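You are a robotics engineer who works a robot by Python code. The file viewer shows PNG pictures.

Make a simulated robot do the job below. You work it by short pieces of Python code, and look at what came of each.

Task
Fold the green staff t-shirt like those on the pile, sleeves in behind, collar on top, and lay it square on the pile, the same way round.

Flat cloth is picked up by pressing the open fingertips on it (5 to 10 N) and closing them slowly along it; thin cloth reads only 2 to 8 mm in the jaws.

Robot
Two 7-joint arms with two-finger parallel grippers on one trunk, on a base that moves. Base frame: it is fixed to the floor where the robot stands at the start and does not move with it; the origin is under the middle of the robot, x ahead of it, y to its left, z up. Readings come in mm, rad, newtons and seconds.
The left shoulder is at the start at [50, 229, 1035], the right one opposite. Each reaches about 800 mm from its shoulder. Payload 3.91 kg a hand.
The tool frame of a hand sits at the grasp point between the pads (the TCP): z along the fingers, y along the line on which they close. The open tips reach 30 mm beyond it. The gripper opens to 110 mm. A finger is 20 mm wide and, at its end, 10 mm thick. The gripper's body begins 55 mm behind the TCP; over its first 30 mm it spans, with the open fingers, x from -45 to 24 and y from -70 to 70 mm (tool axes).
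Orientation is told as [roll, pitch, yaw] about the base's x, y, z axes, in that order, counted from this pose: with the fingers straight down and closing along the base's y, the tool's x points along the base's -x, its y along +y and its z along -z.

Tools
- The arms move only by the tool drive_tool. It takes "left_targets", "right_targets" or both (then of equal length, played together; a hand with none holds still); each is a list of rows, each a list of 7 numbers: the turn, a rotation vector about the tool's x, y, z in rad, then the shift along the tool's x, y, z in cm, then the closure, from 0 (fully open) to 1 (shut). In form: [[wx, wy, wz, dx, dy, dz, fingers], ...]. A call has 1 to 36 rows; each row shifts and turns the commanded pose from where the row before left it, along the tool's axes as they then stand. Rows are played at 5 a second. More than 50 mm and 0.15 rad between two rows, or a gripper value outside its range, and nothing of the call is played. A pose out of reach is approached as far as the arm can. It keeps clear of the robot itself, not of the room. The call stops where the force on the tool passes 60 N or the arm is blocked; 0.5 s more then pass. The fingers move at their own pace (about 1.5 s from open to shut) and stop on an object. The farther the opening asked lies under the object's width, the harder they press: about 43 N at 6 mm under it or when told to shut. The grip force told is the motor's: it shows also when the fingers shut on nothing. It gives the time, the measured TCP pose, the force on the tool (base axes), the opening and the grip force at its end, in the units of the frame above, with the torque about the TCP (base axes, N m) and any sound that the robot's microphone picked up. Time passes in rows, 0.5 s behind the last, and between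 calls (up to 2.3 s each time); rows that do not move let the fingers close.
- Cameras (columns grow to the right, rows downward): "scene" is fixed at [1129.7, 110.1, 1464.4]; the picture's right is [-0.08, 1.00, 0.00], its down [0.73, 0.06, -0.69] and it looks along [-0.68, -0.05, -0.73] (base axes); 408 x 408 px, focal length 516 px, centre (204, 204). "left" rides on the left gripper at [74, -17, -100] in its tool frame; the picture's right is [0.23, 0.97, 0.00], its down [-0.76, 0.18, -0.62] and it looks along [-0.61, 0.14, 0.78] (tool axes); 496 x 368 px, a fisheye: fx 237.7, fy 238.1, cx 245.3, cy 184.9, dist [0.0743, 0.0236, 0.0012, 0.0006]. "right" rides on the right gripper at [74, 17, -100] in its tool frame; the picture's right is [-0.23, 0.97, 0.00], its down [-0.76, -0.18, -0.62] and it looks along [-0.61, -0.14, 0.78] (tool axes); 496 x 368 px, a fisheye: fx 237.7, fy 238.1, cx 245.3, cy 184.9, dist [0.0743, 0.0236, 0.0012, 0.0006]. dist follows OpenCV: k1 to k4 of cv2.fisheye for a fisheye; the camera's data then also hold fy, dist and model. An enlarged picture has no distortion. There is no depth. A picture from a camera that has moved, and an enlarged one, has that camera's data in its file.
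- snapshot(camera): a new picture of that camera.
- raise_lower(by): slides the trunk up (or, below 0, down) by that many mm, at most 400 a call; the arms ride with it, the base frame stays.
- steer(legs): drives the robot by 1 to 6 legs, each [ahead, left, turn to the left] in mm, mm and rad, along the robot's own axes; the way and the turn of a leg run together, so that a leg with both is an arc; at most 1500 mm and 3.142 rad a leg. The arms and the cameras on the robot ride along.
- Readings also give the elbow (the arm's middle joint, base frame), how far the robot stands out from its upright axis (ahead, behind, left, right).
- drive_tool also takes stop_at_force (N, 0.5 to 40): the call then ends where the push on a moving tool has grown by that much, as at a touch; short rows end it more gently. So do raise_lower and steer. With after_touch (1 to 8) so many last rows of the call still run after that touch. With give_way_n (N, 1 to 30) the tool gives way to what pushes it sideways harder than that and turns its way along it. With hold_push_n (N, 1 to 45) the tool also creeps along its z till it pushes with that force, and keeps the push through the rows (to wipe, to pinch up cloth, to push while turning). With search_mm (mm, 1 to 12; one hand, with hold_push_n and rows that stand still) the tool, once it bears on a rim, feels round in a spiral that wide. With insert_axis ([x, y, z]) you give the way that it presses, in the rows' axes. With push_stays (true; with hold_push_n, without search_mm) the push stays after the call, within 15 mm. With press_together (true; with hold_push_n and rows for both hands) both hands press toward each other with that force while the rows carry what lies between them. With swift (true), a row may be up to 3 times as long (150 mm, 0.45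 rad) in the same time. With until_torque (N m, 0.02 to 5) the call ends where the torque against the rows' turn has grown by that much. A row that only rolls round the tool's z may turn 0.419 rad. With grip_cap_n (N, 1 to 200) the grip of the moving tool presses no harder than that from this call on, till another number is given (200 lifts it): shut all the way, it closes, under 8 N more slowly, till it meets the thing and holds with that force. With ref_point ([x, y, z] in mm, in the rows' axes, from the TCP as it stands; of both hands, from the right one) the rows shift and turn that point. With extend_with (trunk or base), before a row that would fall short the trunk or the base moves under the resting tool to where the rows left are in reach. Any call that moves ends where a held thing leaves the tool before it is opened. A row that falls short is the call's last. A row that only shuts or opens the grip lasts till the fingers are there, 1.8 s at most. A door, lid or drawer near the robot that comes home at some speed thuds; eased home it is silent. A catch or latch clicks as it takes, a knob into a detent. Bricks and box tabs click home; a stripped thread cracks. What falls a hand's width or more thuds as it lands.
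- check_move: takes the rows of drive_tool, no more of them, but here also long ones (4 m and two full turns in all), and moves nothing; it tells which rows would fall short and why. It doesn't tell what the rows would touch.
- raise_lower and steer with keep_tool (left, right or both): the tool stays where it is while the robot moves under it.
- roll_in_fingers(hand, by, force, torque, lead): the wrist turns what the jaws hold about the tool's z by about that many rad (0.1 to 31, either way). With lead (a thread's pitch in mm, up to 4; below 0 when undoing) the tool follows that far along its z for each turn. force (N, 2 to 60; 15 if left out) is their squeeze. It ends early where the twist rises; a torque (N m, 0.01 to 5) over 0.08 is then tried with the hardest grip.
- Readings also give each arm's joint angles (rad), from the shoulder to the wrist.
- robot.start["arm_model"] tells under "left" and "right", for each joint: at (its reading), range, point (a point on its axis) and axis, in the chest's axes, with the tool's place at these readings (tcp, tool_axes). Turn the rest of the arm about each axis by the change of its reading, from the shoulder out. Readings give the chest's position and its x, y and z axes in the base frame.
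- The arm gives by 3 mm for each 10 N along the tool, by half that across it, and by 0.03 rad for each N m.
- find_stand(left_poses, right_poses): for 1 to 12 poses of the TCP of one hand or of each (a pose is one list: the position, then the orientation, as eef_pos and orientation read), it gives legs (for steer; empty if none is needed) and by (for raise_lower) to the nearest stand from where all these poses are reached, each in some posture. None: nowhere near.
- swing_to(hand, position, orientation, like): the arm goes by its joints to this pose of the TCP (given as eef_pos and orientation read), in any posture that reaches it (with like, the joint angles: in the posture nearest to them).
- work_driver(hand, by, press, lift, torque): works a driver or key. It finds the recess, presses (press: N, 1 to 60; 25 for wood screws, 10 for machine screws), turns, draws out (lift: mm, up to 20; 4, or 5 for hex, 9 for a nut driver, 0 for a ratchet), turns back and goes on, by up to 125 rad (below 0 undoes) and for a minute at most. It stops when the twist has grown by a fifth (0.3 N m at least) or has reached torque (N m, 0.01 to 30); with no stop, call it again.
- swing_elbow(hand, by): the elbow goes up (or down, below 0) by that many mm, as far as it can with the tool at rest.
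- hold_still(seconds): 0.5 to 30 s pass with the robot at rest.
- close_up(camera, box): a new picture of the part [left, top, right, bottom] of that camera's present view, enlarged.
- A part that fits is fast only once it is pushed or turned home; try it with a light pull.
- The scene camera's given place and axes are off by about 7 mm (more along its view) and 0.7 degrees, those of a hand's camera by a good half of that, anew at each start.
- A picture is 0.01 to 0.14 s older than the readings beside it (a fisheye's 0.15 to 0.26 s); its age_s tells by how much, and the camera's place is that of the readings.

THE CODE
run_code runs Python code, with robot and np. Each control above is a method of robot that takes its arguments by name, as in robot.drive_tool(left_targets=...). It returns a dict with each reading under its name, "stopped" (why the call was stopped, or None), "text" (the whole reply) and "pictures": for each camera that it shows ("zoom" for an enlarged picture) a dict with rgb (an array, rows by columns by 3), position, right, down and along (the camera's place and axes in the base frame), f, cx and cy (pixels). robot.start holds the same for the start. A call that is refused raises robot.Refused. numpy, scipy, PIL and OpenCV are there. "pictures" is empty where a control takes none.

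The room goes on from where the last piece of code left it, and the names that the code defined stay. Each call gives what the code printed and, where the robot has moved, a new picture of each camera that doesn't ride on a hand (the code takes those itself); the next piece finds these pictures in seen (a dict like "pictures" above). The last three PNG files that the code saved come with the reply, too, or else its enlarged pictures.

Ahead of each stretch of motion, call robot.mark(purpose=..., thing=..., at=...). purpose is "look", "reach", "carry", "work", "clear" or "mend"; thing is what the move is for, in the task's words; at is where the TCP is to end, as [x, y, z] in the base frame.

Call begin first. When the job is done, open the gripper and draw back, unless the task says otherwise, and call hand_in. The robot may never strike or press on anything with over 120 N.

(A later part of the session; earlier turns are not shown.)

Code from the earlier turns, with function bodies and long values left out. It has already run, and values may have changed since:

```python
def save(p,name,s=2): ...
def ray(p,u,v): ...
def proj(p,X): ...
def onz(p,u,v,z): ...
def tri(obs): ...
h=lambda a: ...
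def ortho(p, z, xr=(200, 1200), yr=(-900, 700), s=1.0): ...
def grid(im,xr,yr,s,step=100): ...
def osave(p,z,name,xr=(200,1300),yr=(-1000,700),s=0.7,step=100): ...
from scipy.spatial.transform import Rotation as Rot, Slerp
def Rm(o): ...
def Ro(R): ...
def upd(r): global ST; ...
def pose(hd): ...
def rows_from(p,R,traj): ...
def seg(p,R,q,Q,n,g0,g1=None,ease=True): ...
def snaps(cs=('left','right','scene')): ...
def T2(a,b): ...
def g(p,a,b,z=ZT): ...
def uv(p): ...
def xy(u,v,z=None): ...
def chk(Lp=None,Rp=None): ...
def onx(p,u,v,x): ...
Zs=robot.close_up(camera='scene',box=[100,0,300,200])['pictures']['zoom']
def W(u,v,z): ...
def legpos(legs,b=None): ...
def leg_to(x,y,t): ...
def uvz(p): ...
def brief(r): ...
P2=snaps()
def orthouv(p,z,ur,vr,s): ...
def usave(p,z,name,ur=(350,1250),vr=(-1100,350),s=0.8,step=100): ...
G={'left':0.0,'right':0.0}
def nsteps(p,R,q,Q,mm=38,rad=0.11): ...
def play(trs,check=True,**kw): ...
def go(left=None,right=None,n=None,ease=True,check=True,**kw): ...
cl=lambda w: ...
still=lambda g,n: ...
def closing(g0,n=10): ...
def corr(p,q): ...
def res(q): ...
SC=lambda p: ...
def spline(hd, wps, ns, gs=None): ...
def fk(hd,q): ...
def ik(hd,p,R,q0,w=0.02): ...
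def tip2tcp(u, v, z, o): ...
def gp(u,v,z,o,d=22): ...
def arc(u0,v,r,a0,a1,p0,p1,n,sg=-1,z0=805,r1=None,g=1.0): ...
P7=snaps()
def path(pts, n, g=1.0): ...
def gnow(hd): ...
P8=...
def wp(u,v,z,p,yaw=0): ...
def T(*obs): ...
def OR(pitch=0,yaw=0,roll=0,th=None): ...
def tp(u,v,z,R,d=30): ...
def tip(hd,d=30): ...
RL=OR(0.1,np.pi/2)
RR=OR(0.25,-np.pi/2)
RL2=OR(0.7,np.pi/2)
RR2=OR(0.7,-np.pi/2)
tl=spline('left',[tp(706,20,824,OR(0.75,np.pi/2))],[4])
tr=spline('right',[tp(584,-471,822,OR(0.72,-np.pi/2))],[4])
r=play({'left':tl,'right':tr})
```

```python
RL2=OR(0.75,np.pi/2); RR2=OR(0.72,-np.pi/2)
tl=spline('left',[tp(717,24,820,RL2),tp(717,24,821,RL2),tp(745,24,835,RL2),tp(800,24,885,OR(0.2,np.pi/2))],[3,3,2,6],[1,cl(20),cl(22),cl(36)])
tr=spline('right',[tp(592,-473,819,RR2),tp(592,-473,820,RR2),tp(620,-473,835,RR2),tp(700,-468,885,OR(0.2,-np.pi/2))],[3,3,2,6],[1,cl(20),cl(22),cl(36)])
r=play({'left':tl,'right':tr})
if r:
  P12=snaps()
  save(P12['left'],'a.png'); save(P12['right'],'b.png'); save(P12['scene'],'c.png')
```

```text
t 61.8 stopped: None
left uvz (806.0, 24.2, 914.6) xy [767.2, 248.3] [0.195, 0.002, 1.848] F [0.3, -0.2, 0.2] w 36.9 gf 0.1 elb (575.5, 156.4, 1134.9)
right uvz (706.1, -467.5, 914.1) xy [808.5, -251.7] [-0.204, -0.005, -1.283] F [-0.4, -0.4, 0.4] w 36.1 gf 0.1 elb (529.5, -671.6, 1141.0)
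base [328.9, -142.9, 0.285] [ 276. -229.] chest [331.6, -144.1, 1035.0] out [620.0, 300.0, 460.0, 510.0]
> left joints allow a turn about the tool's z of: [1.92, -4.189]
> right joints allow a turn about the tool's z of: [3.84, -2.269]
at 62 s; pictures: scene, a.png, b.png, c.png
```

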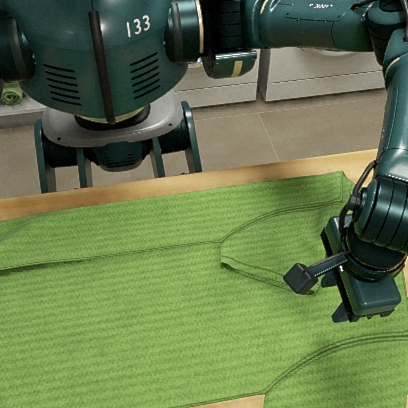

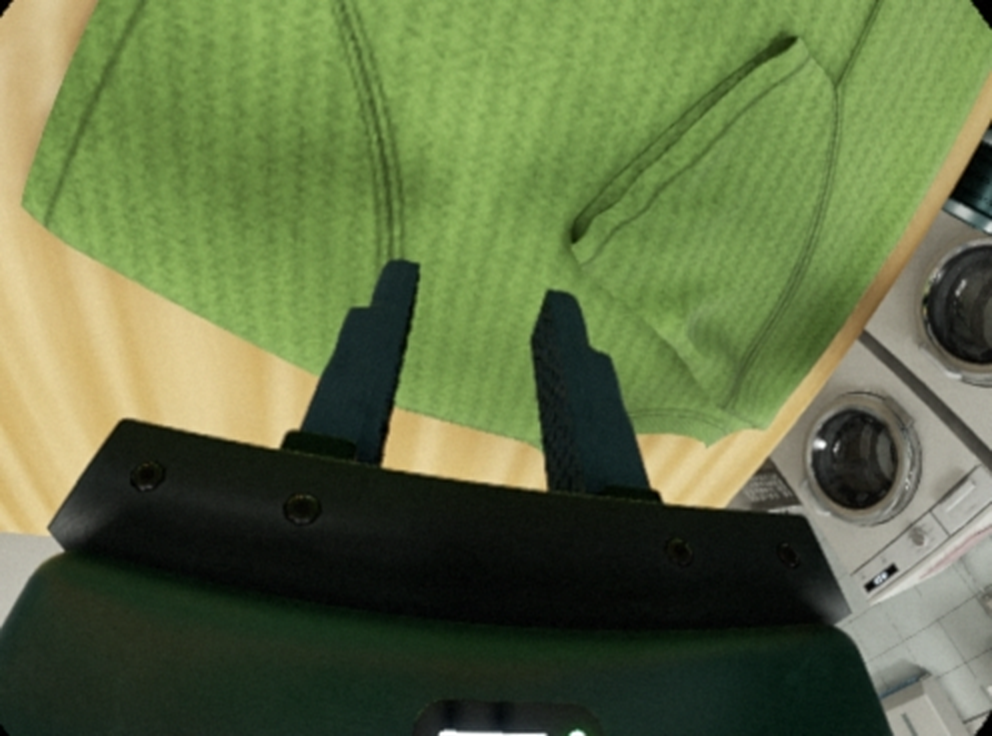

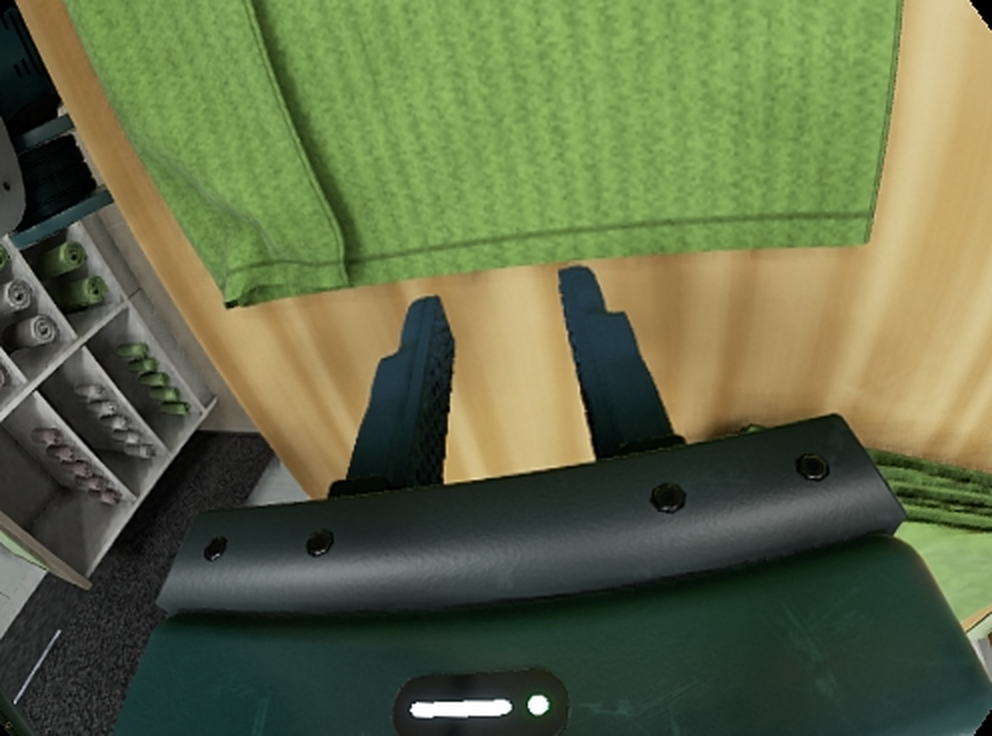

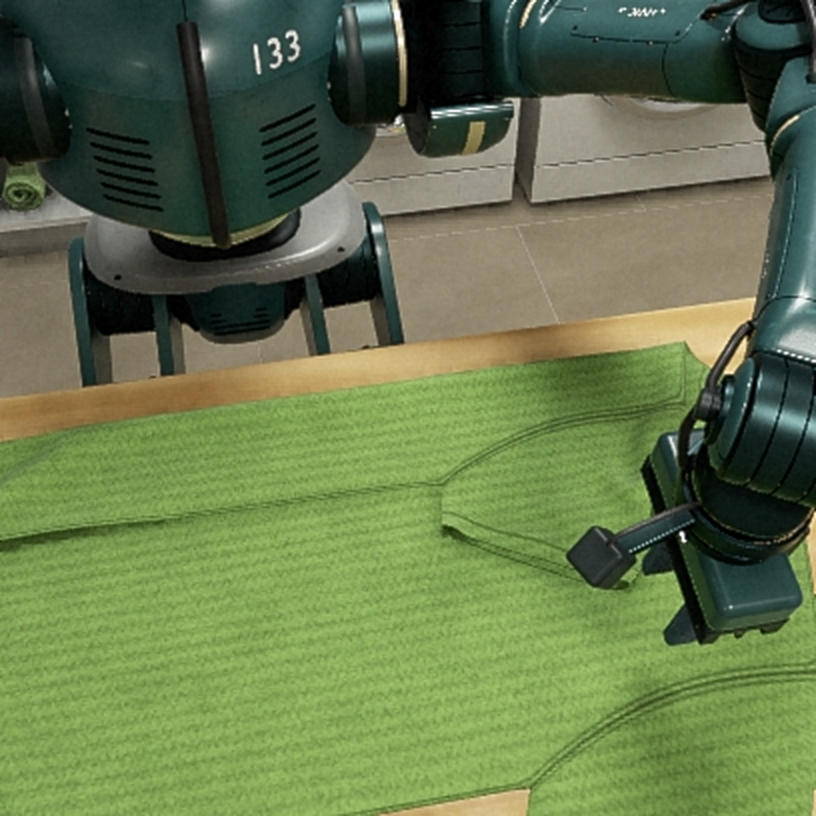

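```python
usave(SC(P12['scene']),803,'a.png',ur=(420,920),vr=(-470,230),s=1.5,step=50)
usave(P12['left'],802,'b.png',ur=(420,1050),vr=(-150,260),s=1.6,step=50)
usave(P12['right'],802,'c.png',ur=(420,950),vr=(-560,-250),s=1.8,step=50)
```

```text
at 62 s; pictures: a.png, b.png, c.png
```

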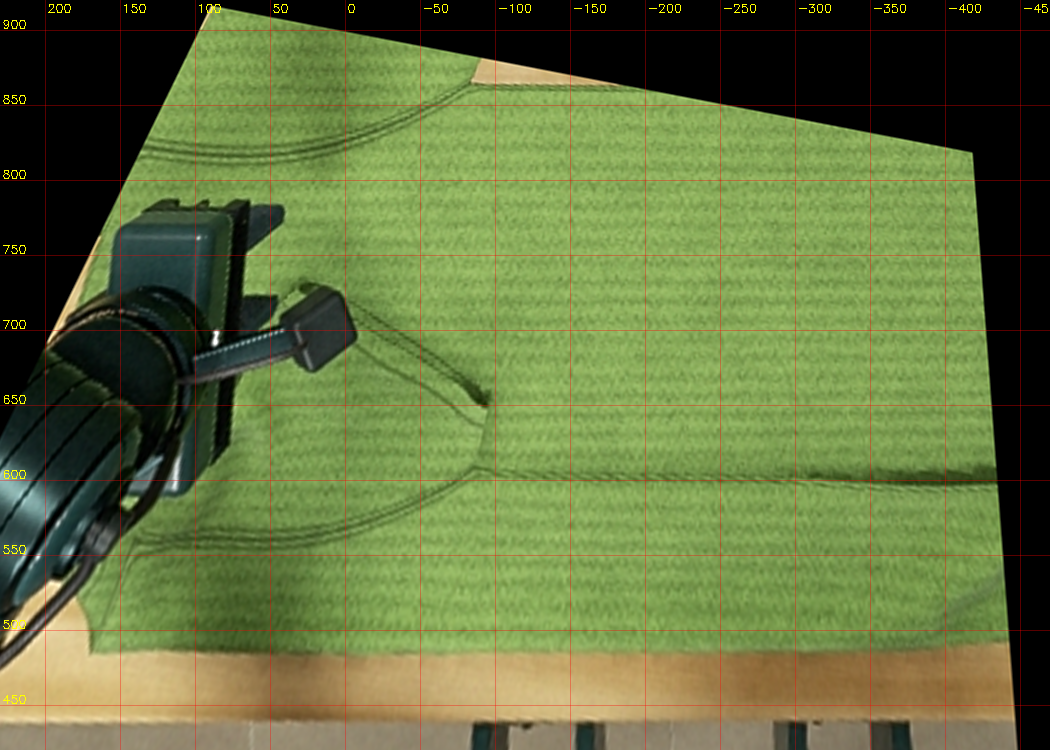

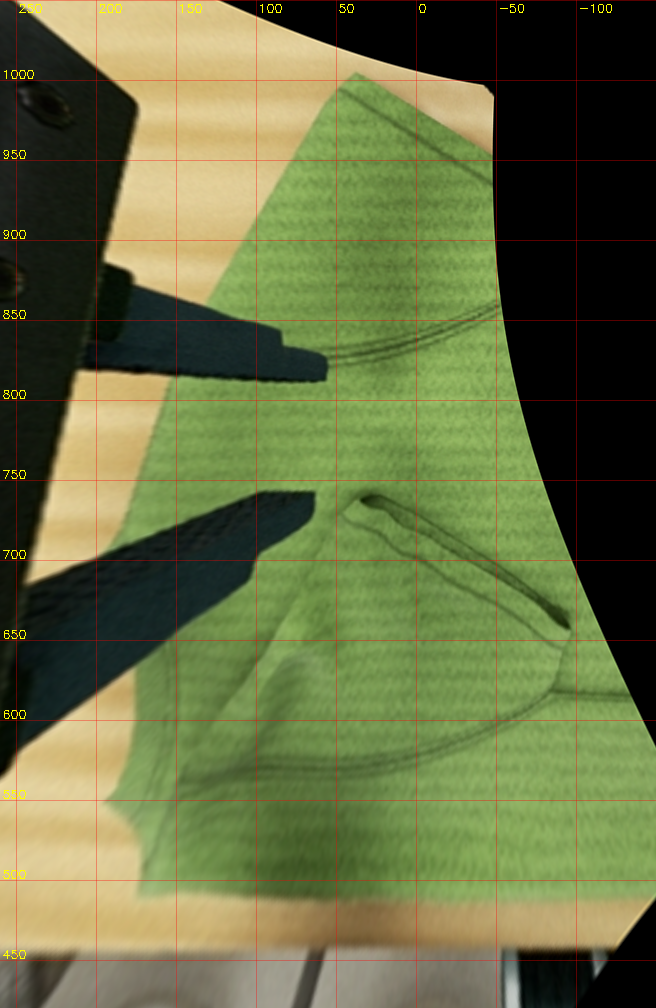

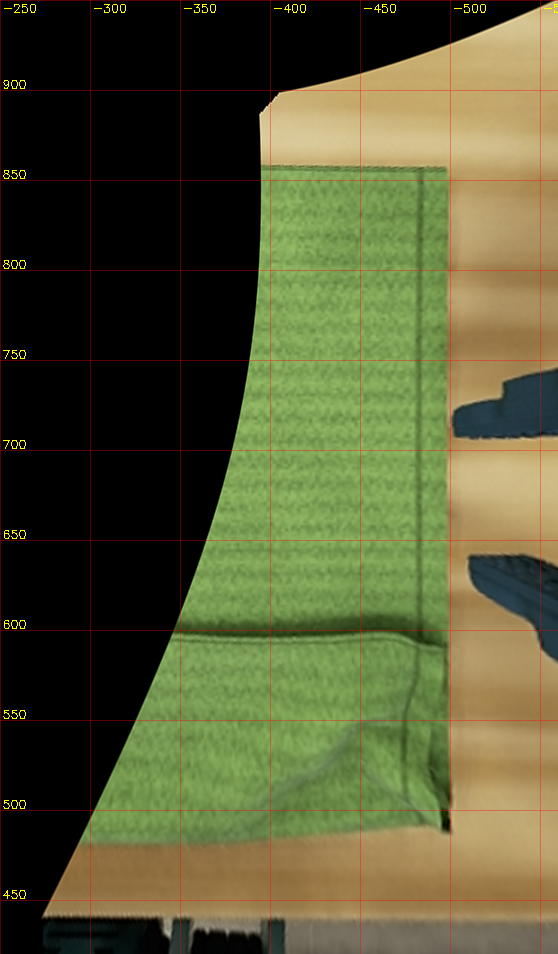

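```python
def inrobot(p,b):
    Rz=Rot.from_euler('z',-b[2]).as_matrix(); d=dict(p)
    d['position']=Rz@(np.array(p['position'])-[b[0],b[1],0])
    for k in ('right','down','along'): d[k]=Rz@np.array(p[k])
    return d
b0=(-1.8,1.0,-0.001); b2=(62.1,-220.1,0.287); b7=(328.9,-142.9,0.285)
Zs7=robot.close_up(camera='scene',box=[0,20,220,240])['pictures']['zoom']; save(Zs7,'a.png')
save(P2['scene'],'b.png',3); save(P8['right'],'c.png')
```

```text
at 62 s; pictures: a.png, b.png, c.png
```

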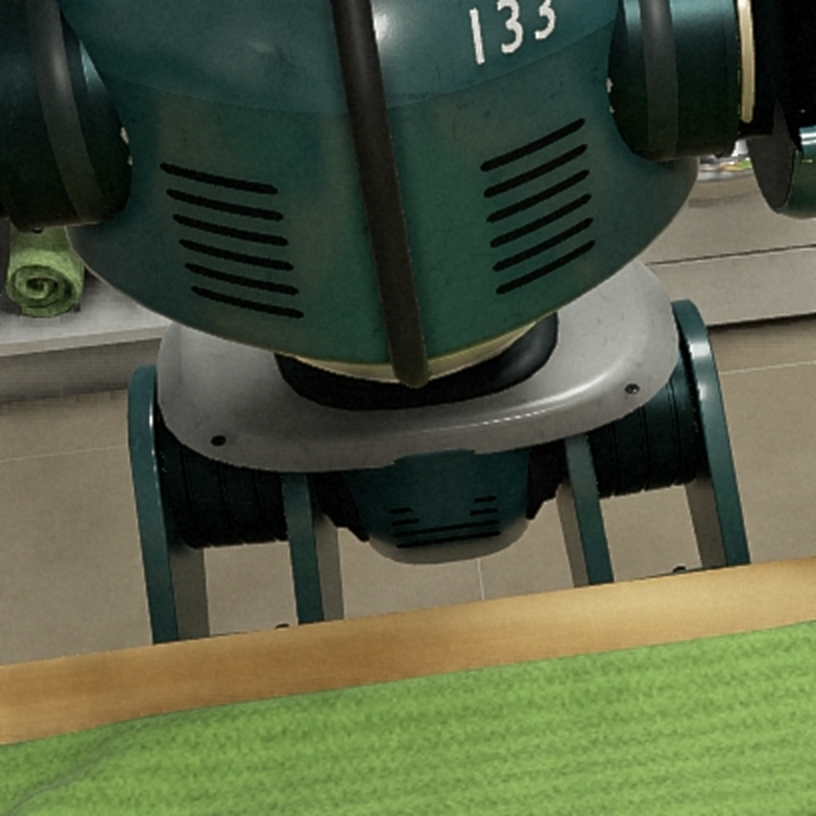

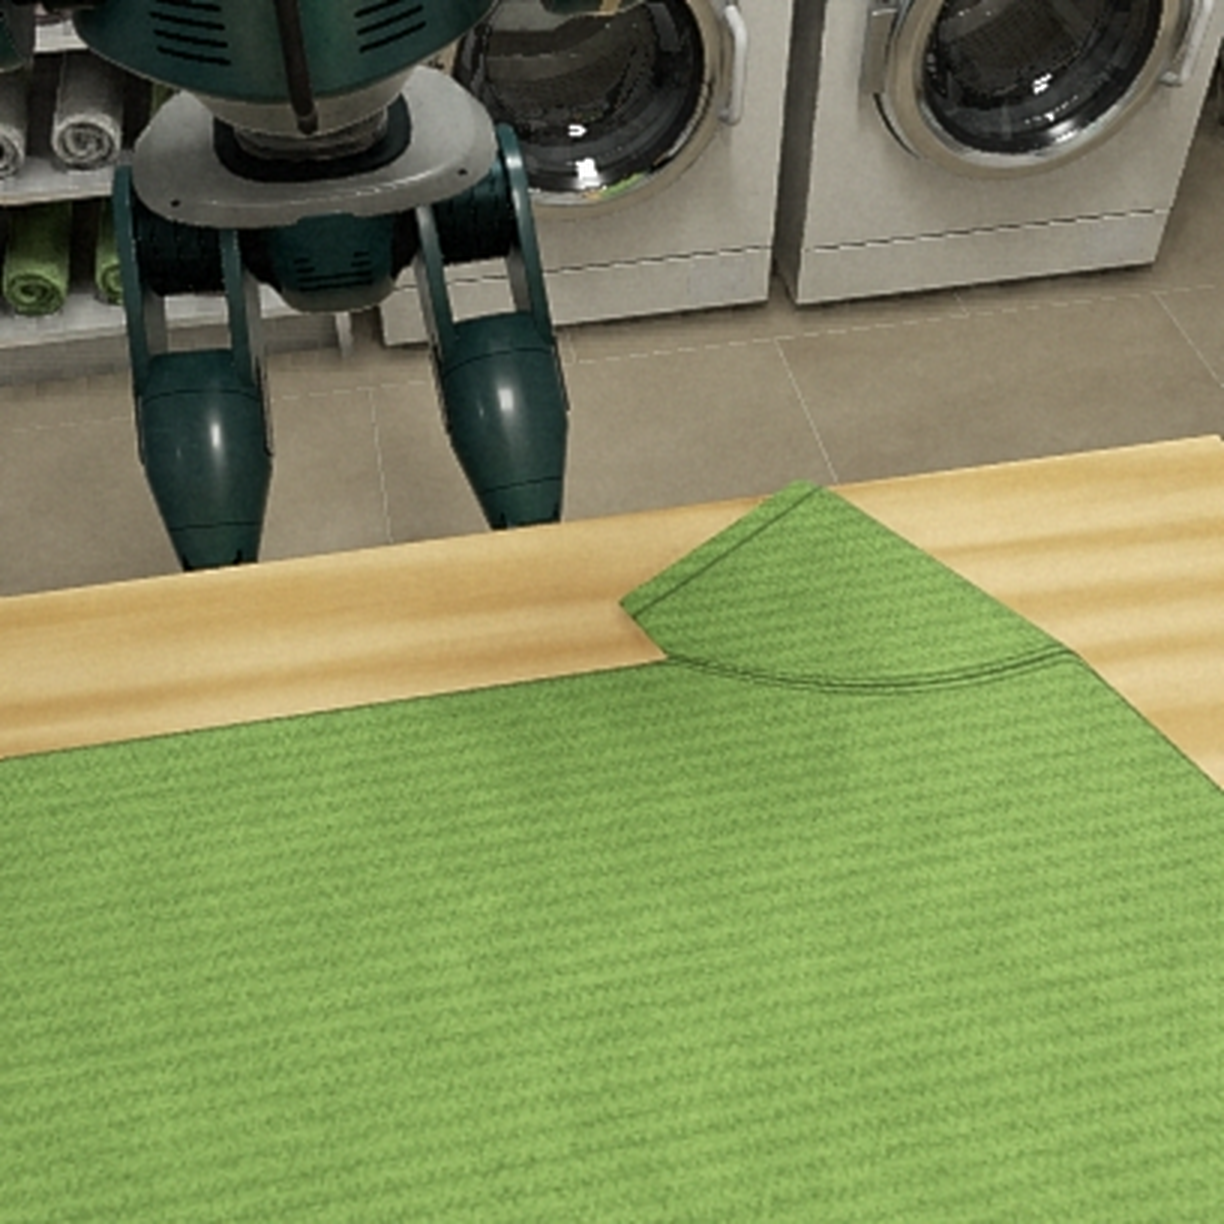

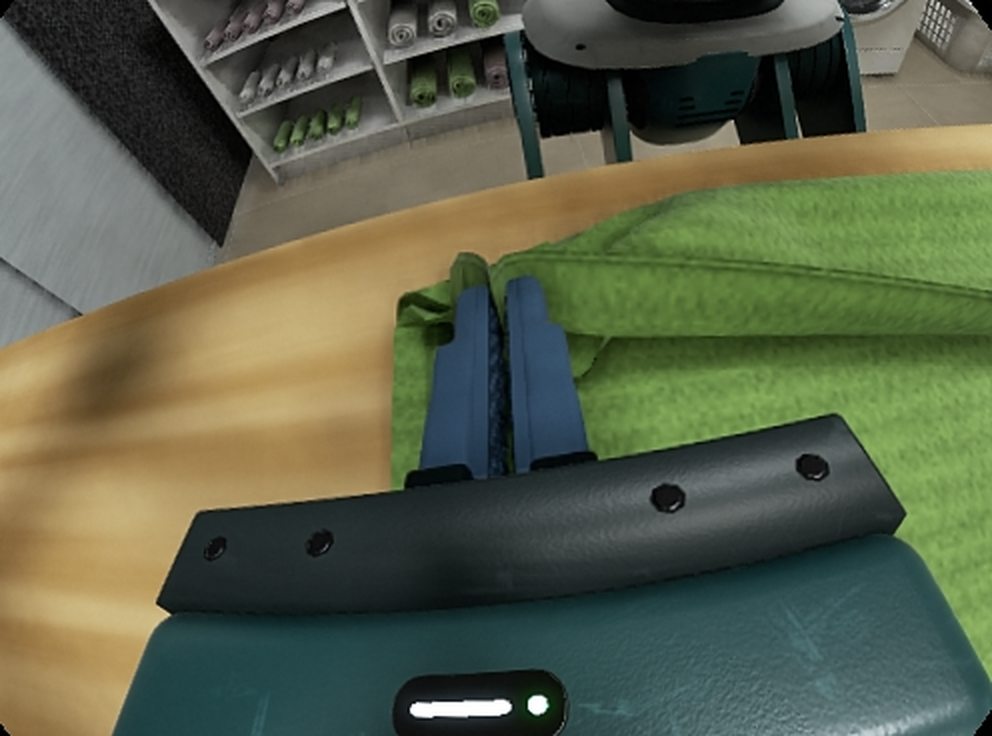

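```python
A0=inrobot(SC(Zs),b0); A7=inrobot(SC(Zs7),b7); A2=inrobot(SC(P2['scene']),b2); A8=inrobot(P8['right'],b7); A7l=inrobot(P7['left'],b7); A7r=inrobot(P7['right'],b7)
h3=lambda a:(a-1)/3
def TT(*o): return tri([(p,f(a),f(b)) for p,f,a,b in o])
print('screwR',TT((A0,h,228,205),(A7,h,218,440),(A2,h3,175,203),(A8,h,580,47)))
print('screwL',TT((A0,h,606,222),(A7,h,632,389),(A2,h3,462,172),(A8,h,838,18)))
print('bar bottom',TT((A0,h,394,137),(A7,h,412,386),(A2,h3,308,131)))
print('pelvis front',TT((A0,h,415,249),(A7,h,432,452),(A2,h3,325,214)))
print('vent',TT((A0,h,417,348),(A7,h,448,540),(A2,h3,335,285)))
print('thigh seam R',TT((A0,h,215,450),(A2,h3,200,390),(A7r,h,560,122)))
print('thigh low seam R',TT((A0,h,203,625),(A2,h3,215,535)))
```

```text
screwR (array([ -23.6, -122.8,  770.2]), [0.2, 1.7, 1.6, 1.8])
screwL (array([-32.6, 111.4, 765.5]), [0.4, 0.7, 1.0, 0.4])
bar bottom (array([100.1,  -6.7, 888.7]), [1.9, 1.4, 1.3])
pelvis front (array([-21.7,  -6.5, 746.7]), [0.5, 0.2, 0.4])
vent (array([-34.8,  -6.8, 666.4]), [0.7, 1.0, 1.6])
thigh seam R (array([  15.7, -137. ,  610.9]), [1.0, 1.3, 1.8])
thigh low seam R (array([  86. , -142.3,  511.9]), [5.7, 5.7])
at 62 s; pictures: none, as the robot has not moved
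```

```python
robot.mark(purpose='reach',thing='far sleeve and hem of the green staff t-shirt',at=W(955,28,830))
r=upd(robot.steer(legs=[[40,0,0]])); brief(r)
RL=OR(0,np.pi/2); RR=OR(0,-np.pi/2)
r=go(left=(tp(953,28,838,RL)[0],RL,cl(35)),right=(tp(829,-478,838,RR)[0],RR,cl(35)),n=6)
if r:
  P13=snaps()
  usave(P13['left'],802,'a.png',ur=(850,1050),vr=(-100,130),s=4,step=25)
  usave(P13['right'],802,'b.png',ur=(730,930),vr=(-580,-350),s=4,step=25)
```

```text
t 62.9 stopped: None
left uvz (846.0, 23.6, 914.3) xy [805.8, 258.9] [0.197, 0.002, 1.849] F [0.3, -0.1, -0.1] w 36.9 gf 0.1 elb (615.2, 156.5, 1134.9)
right uvz (746.1, -467.6, 913.5) xy [847.0, -240.7] [-0.206, -0.005, -1.283] F [-0.3, 0.1, 0.5] w 36.1 gf 0.1 elb (569.1, -671.6, 1141.2)
base [375.2, -129.4, 0.282] [ 324. -229.] chest [369.9, -132.9, 1035.0] out [620.0, 300.0, 460.0, 510.0]
t 64.5 stopped: None
left uvz (952.1, 27.9, 868.0) xy [906.4, 292.6] [0.0, 0.0, 1.852] F [0.1, -0.4, 0.4] w 36.9 gf 0.0 elb (659.6, 91.7, 1084.9)
right uvz (829.3, -478.1, 868.3) xy [929.8, -227.5] [0.002, -0.003, -1.283] F [-0.1, -0.1, 0.0] w 36.1 gf 0.1 elb (594.5, -656.1, 1118.2)
base [375.3, -129.4, 0.282] [ 324. -229.] chest [369.7, -132.9, 1035.0] out [690.0, 300.0, 390.0, 500.0]
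> left joints allow a turn about the tool's z of: [1.745, -4.363]
> right joints allow a turn about the tool's z of: [4.014, -2.094]
at 64 s; pictures: scene, a.png, b.png
```

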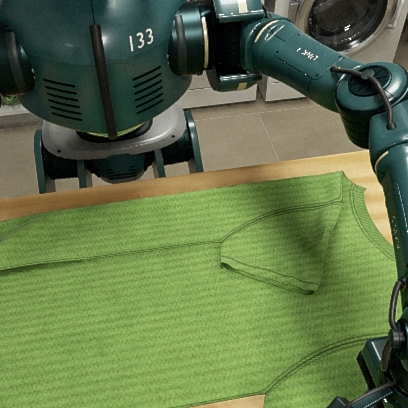

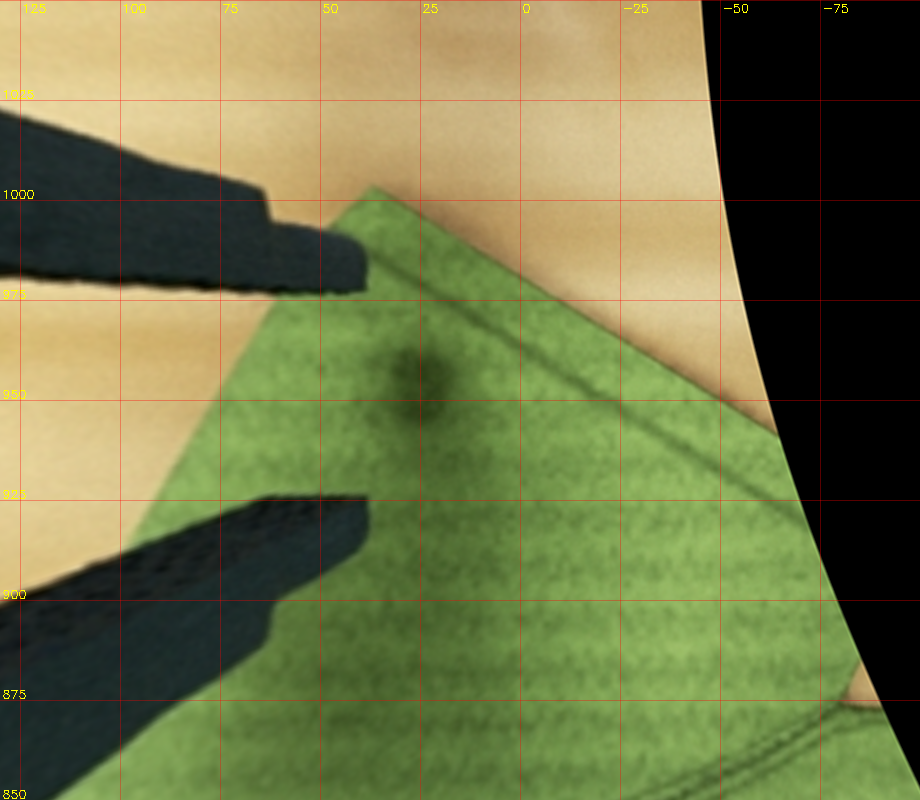

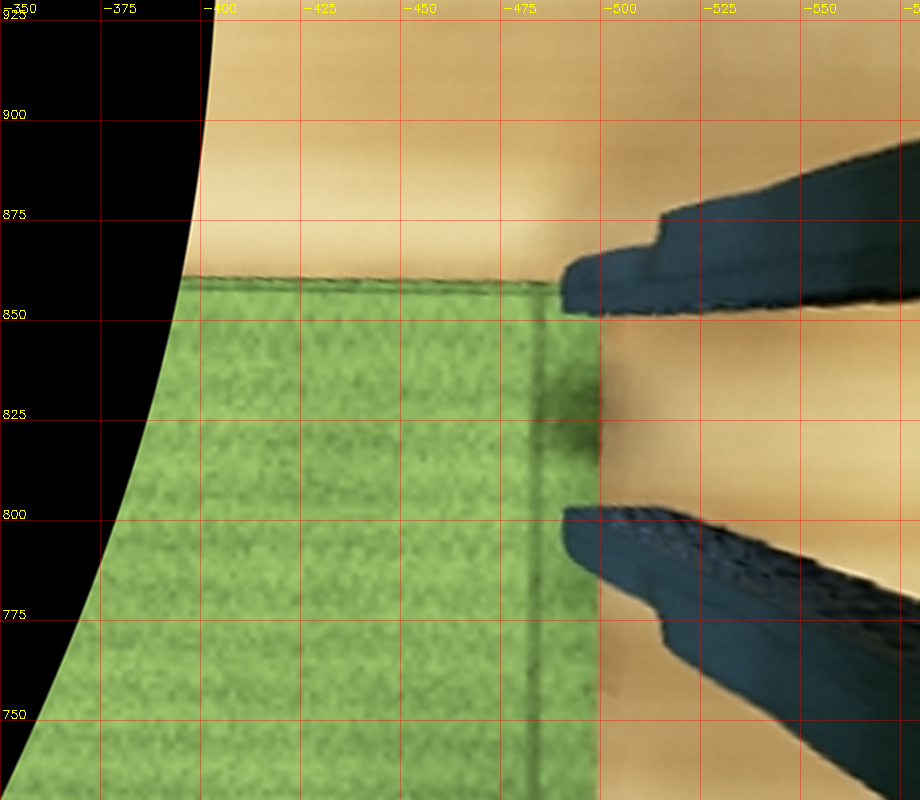

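```python
r=go(left=(tp(961,30,806,RL)[0],RL,cl(36)),right=(tp(831,-482,806,RR)[0],RR,cl(36)),n=3)
def pinchrows(g0,dy,n=8,pre=4):
    return still(g0,pre)+[[0,0,0,0,dy/10/n,0,float(g0+(1-g0)*(i+1)/n)] for i in range(n)]+still(1,2)
if r:
  robot.mark(purpose='work',thing='pinch the far sleeve and hem of the green staff t-shirt',at=W(946,30,830))
  r=upd(robot.drive_tool(left_targets=pinchrows(cl(36),15,pre=5),right_targets=pinchrows(cl(36),-15,pre=5),hold_push_n=7)); brief(r)
  G['left']=G['right']=1.0
  Zl=robot.close_up(camera='left',box=[150,50,350,250])['pictures']['zoom']; save(Zl,'a.png')
  Zr=robot.close_up(camera='right',box=[160,50,360,250])['pictures']['zoom']; save(Zr,'b.png')
```

```text
t 65.6 stopped: None
left uvz (960.7, 29.7, 836.1) xy [914.2, 296.8] [0.0, 0.0, 1.852] F [0.4, 0.0, 0.3] w 36.9 gf 0.1 elb (666.7, 79.1, 1061.9)
right uvz (830.1, -481.9, 836.0) xy [931.6, -230.9] [0.002, 0.005, -1.293] F [0.0, -0.2, 0.1] w 36.1 gf 0.0 elb (597.4, -657.0, 1106.9)
base [375.3, -129.4, 0.282] [ 324. -229.] chest [369.7, -132.9, 1035.1] out [700.0, 300.0, 380.0, 500.0]
> left joints allow a turn about the tool's z of: [1.571, -4.363]
> right joints allow a turn about the tool's z of: [4.014, -2.094]
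t 68.8 stopped: None
left uvz (947.0, 30.1, 829.3) xy [900.9, 293.3] [-0.004, 0.003, 1.855] F [2.3, 0.4, 6.9] w 3.0 gf 7.0 elb (659.1, 99.8, 1068.9)
right uvz (816.8, -481.6, 830.6) xy [918.8, -234.4] [0.0, 0.005, -1.291] F [1.1, 1.1, 6.7] w 3.6 gf 42.7 elb (592.5, -662.8, 1104.8)
base [375.3, -129.4, 0.282] [ 324. -229.] chest [369.0, -132.8, 1035.3] out [680.0, 300.0, 400.0, 510.0]
> left joints allow a turn about the tool's z of: [1.745, -4.363]
> right joints allow a turn about the tool's z of: [3.84, -2.094]
at 69 s; pictures: scene, a.png, b.png
```

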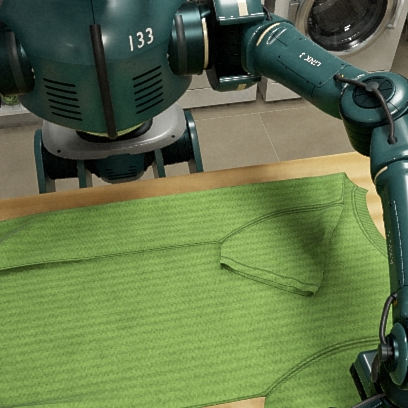

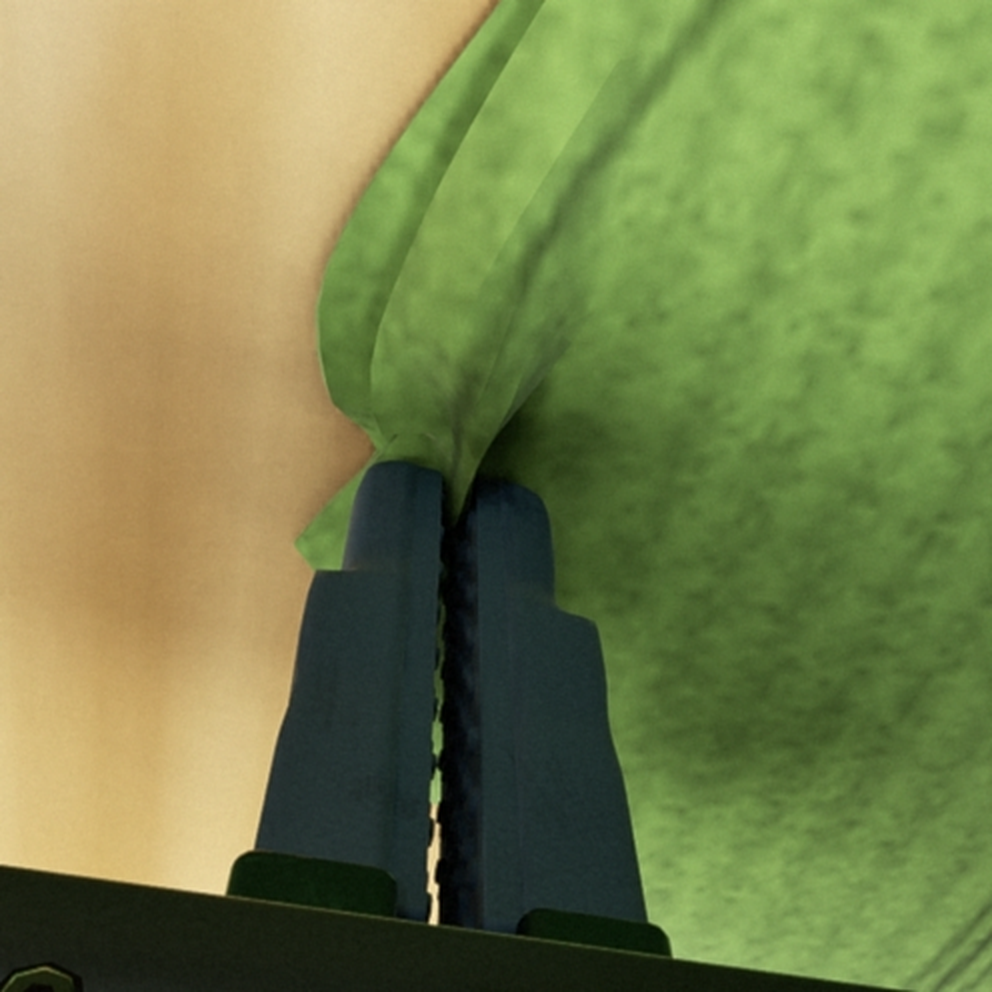

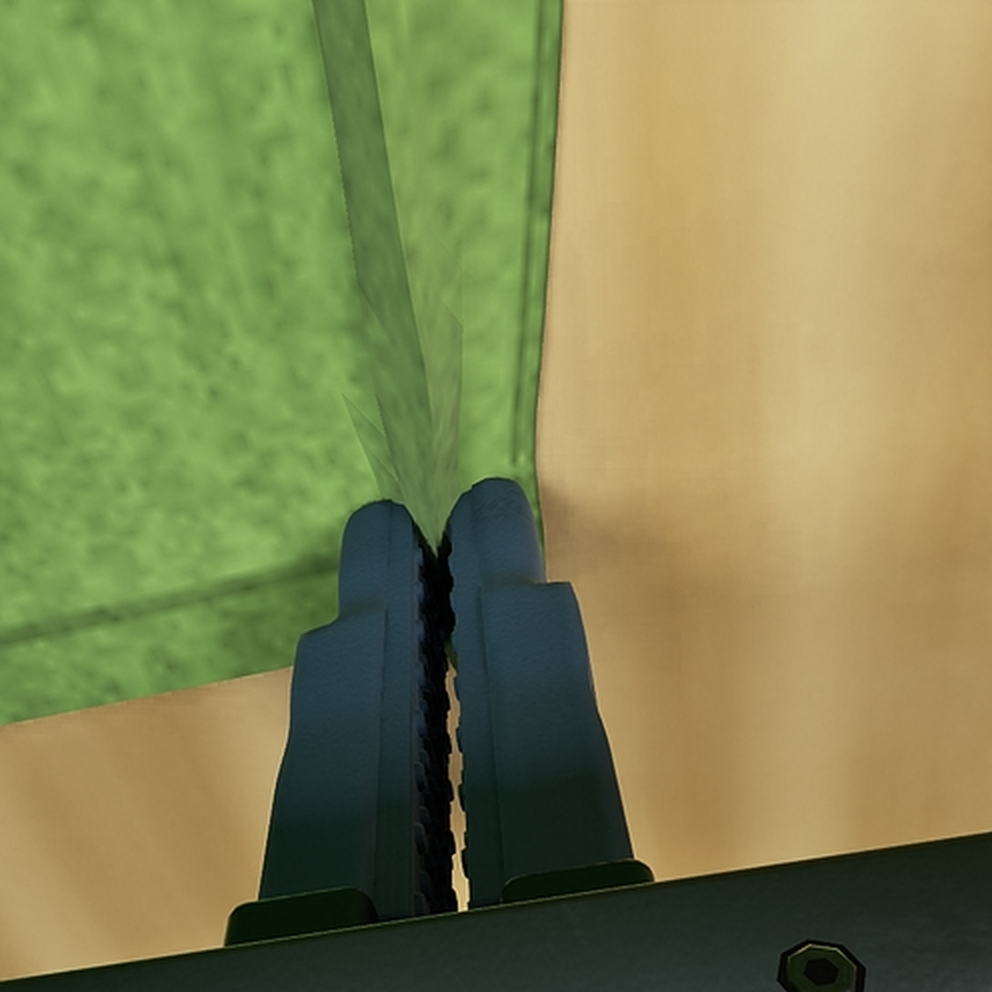

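```python
robot.mark(purpose='work',thing='fold the far side of the green staff t-shirt in',at=list(tp(572,30,820,OR(-0.7,np.pi/2))[0]))
def arc2(u0,v,r0,r1,a0,a1,p0,p1,yaw,n,z0=801):
    out=[]
    for i in range(1,n+1):
        t=i/n; s=0.6*t+0.4*t*t; a=a0+(a1-a0)*s; R=OR(p0+(p1-p0)*s,yaw); rr=r0+(r1-r0)*s
        out.append((tp(u0+rr*np.cos(a),v,z0+rr*np.sin(a),R)[0],R,1.0))
    return out
tl=arc2(755,30,191,180,0,1.45,0,-0.35,np.pi/2,11); tr=arc2(755,-482,62,55,0,1.45,0,-0.35,-np.pi/2,11)
r=play({'left':tl,'right':tr})
if r:
  P14=snaps()
  save(P14['left'],'a.png'); save(P14['right'],'b.png'); save(P14['scene'],'c.png')
```

```text
t 71.7 stopped: None
left uvz (766.7, 30.0, 1004.0) xy [727.8, 242.9] [-0.346, 0.0, 1.855] F [0.5, -0.5, 0.3] w 3.0 gf 7.1 elb (497.6, 250.1, 1163.0)
right uvz (750.6, -481.8, 879.3) xy [855.3, -253.0] [0.346, -0.005, -1.29] F [0.9, 0.4, -0.9] w 3.6 gf 44.0 elb (515.3, -720.6, 1117.9)
base [375.3, -129.4, 0.282] [ 324. -229.] chest [370.2, -132.9, 1034.7] out [480.0, 300.0, 550.0, 560.0]
> left joints allow a turn about the tool's z of: [2.269, -3.665]
> right joints allow a turn about the tool's z of: [3.491, -2.443]
at 72 s; pictures: scene, a.png, b.png, c.png
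```

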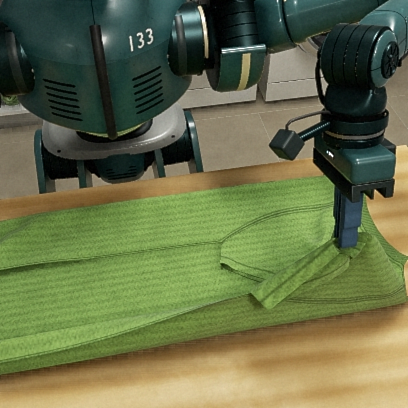

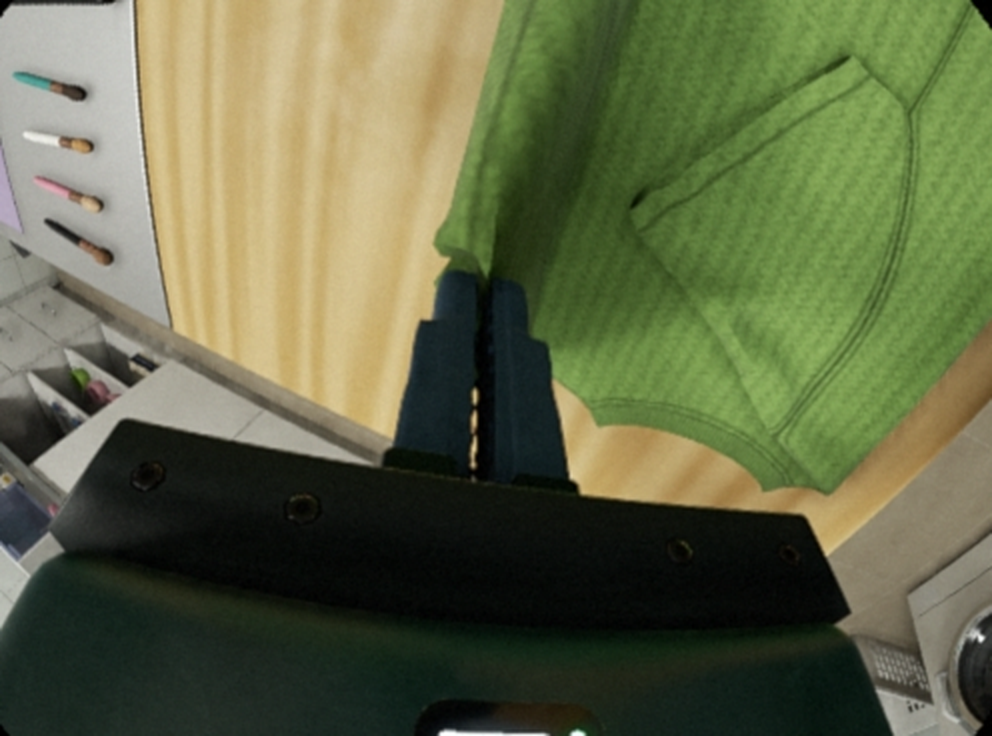

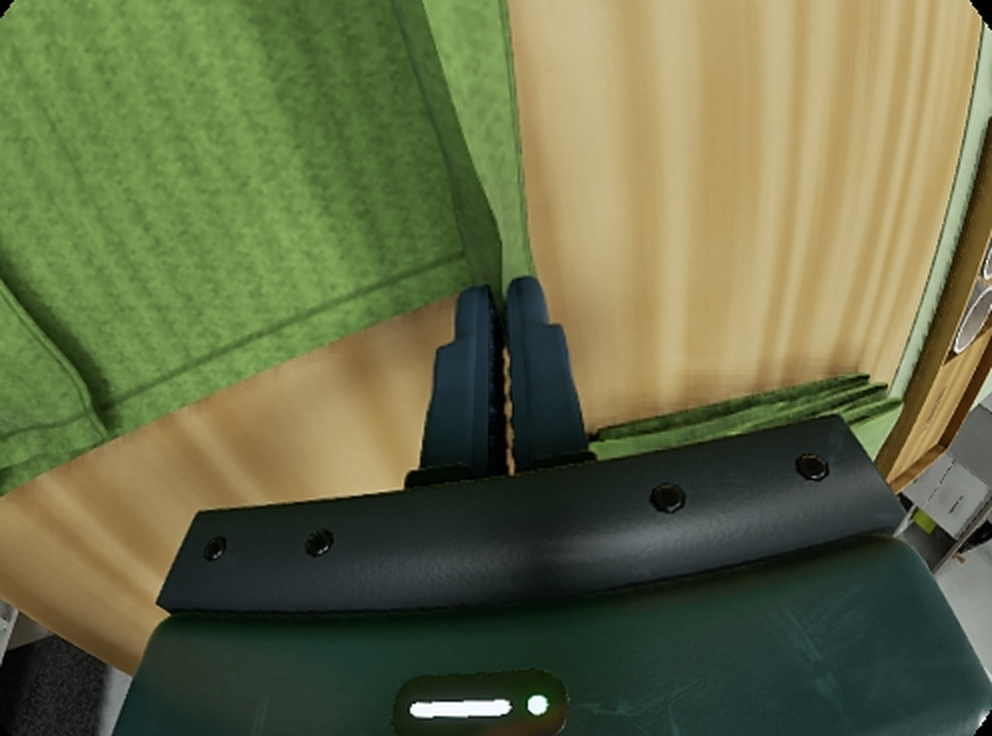

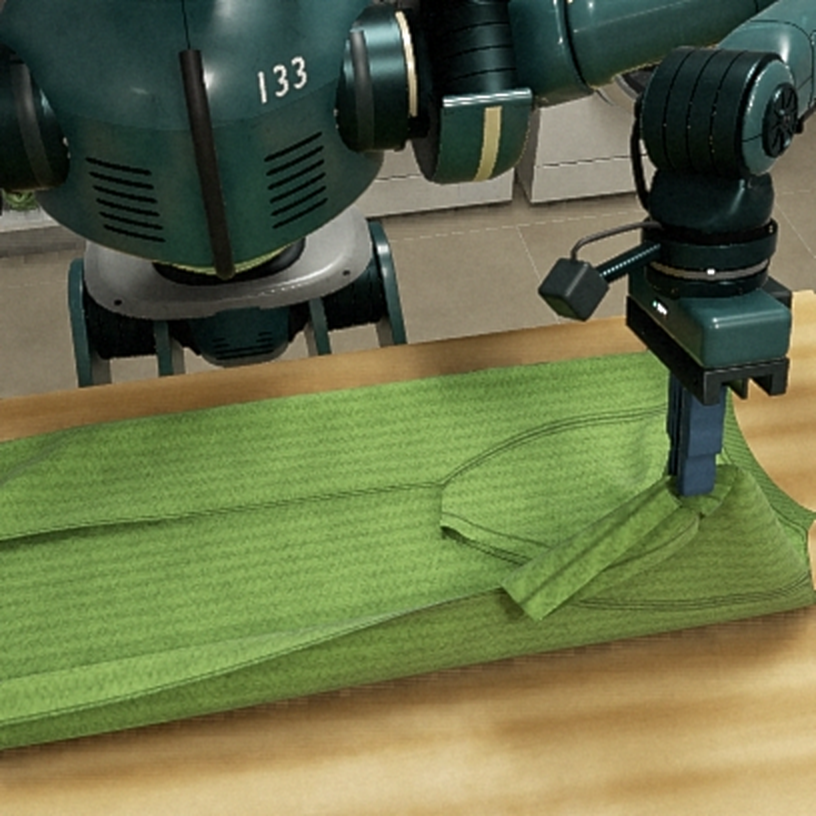

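```python
r=upd(robot.steer(legs=[[-220,0,0]],keep_tool='both')); brief(r)
from scipy.interpolate import PchipInterpolator
def path2(hd,pts,n,gs=None):
    # pts: (u,v,z,pitch,yaw) of the finger tips, first = now
    A=np.array(pts,float)
    s=np.r_[0,np.cumsum(np.linalg.norm(np.diff(A[:,:3],axis=0),axis=1)+150*np.abs(np.diff(A[:,3]))+1e-3)]
    f=PchipInterpolator(s/s[-1],A); out=[]
    for i in range(1,n+1):
        a=f(i/n); R=OR(a[3],a[4]); out.append((tp(a[0],a[1],a[2],R)[0],R,G[hd]))
    return out
Y=np.pi/2
tl=path2('left',[(*tip('left'),-0.35,Y),(690,30,962,-0.55,Y),(615,30,900,-0.7,Y),(574,30,826,-0.72,Y)],12)
tr=path2('right',[(*tip('right'),-0.35,-Y),(735,-482,850,-0.55,-Y),(714,-482,838,-0.7,-Y),(700,-482,820,-0.72,-Y)],12)
r=play({'left':tl,'right':tr})
if r:
  P15=snaps()
  save(P15['left'],'a.png'); save(P15['right'],'b.png'); usave(SC(P15['scene']),805,'c.png',ur=(420,920),vr=(-470,230),s=1.5,step=50)
```

```text
t 78.0 stopped: None
left uvz (767.1, 28.4, 1003.8) xy [728.6, 241.5] [-0.345, -0.007, 1.854] F [-0.1, -0.4, 0.4] w 3.0 gf 6.7 elb (416.3, 110.0, 1145.9)
right uvz (750.4, -482.0, 879.5) xy [855.1, -253.3] [0.353, 0.0, -1.29] F [0.8, -0.1, -0.7] w 3.6 gf 43.2 elb (414.6, -608.1, 1097.9)
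base [159.0, -194.8, 0.286] [  98. -231.] chest [159.3, -194.4, 1035.2] out [700.0, 300.0, 410.0, 450.0]
t 81.1 stopped: None
left uvz (554.3, 30.1, 849.1) xy [523.8, 183.7] [-0.721, 0.004, 1.855] F [0.5, -0.2, 1.0] w 2.9 gf 6.9 elb (278.6, 277.2, 1075.2)
right uvz (679.6, -481.7, 842.3) xy [787.1, -272.8] [0.719, -0.002, -1.288] F [1.7, -0.2, -1.1] w 3.4 gf 42.7 elb (357.8, -682.9, 1089.9)
base [159.0, -194.9, 0.286] [  98. -232.] chest [159.0, -194.5, 1035.7] out [610.0, 300.0, 580.0, 520.0]
> left joints allow a turn about the tool's z of: [2.967, -3.316]
> right joints allow a turn about the tool's z of: [3.665, -2.967]
at 81 s; pictures: scene, a.png, b.png, c.png
```

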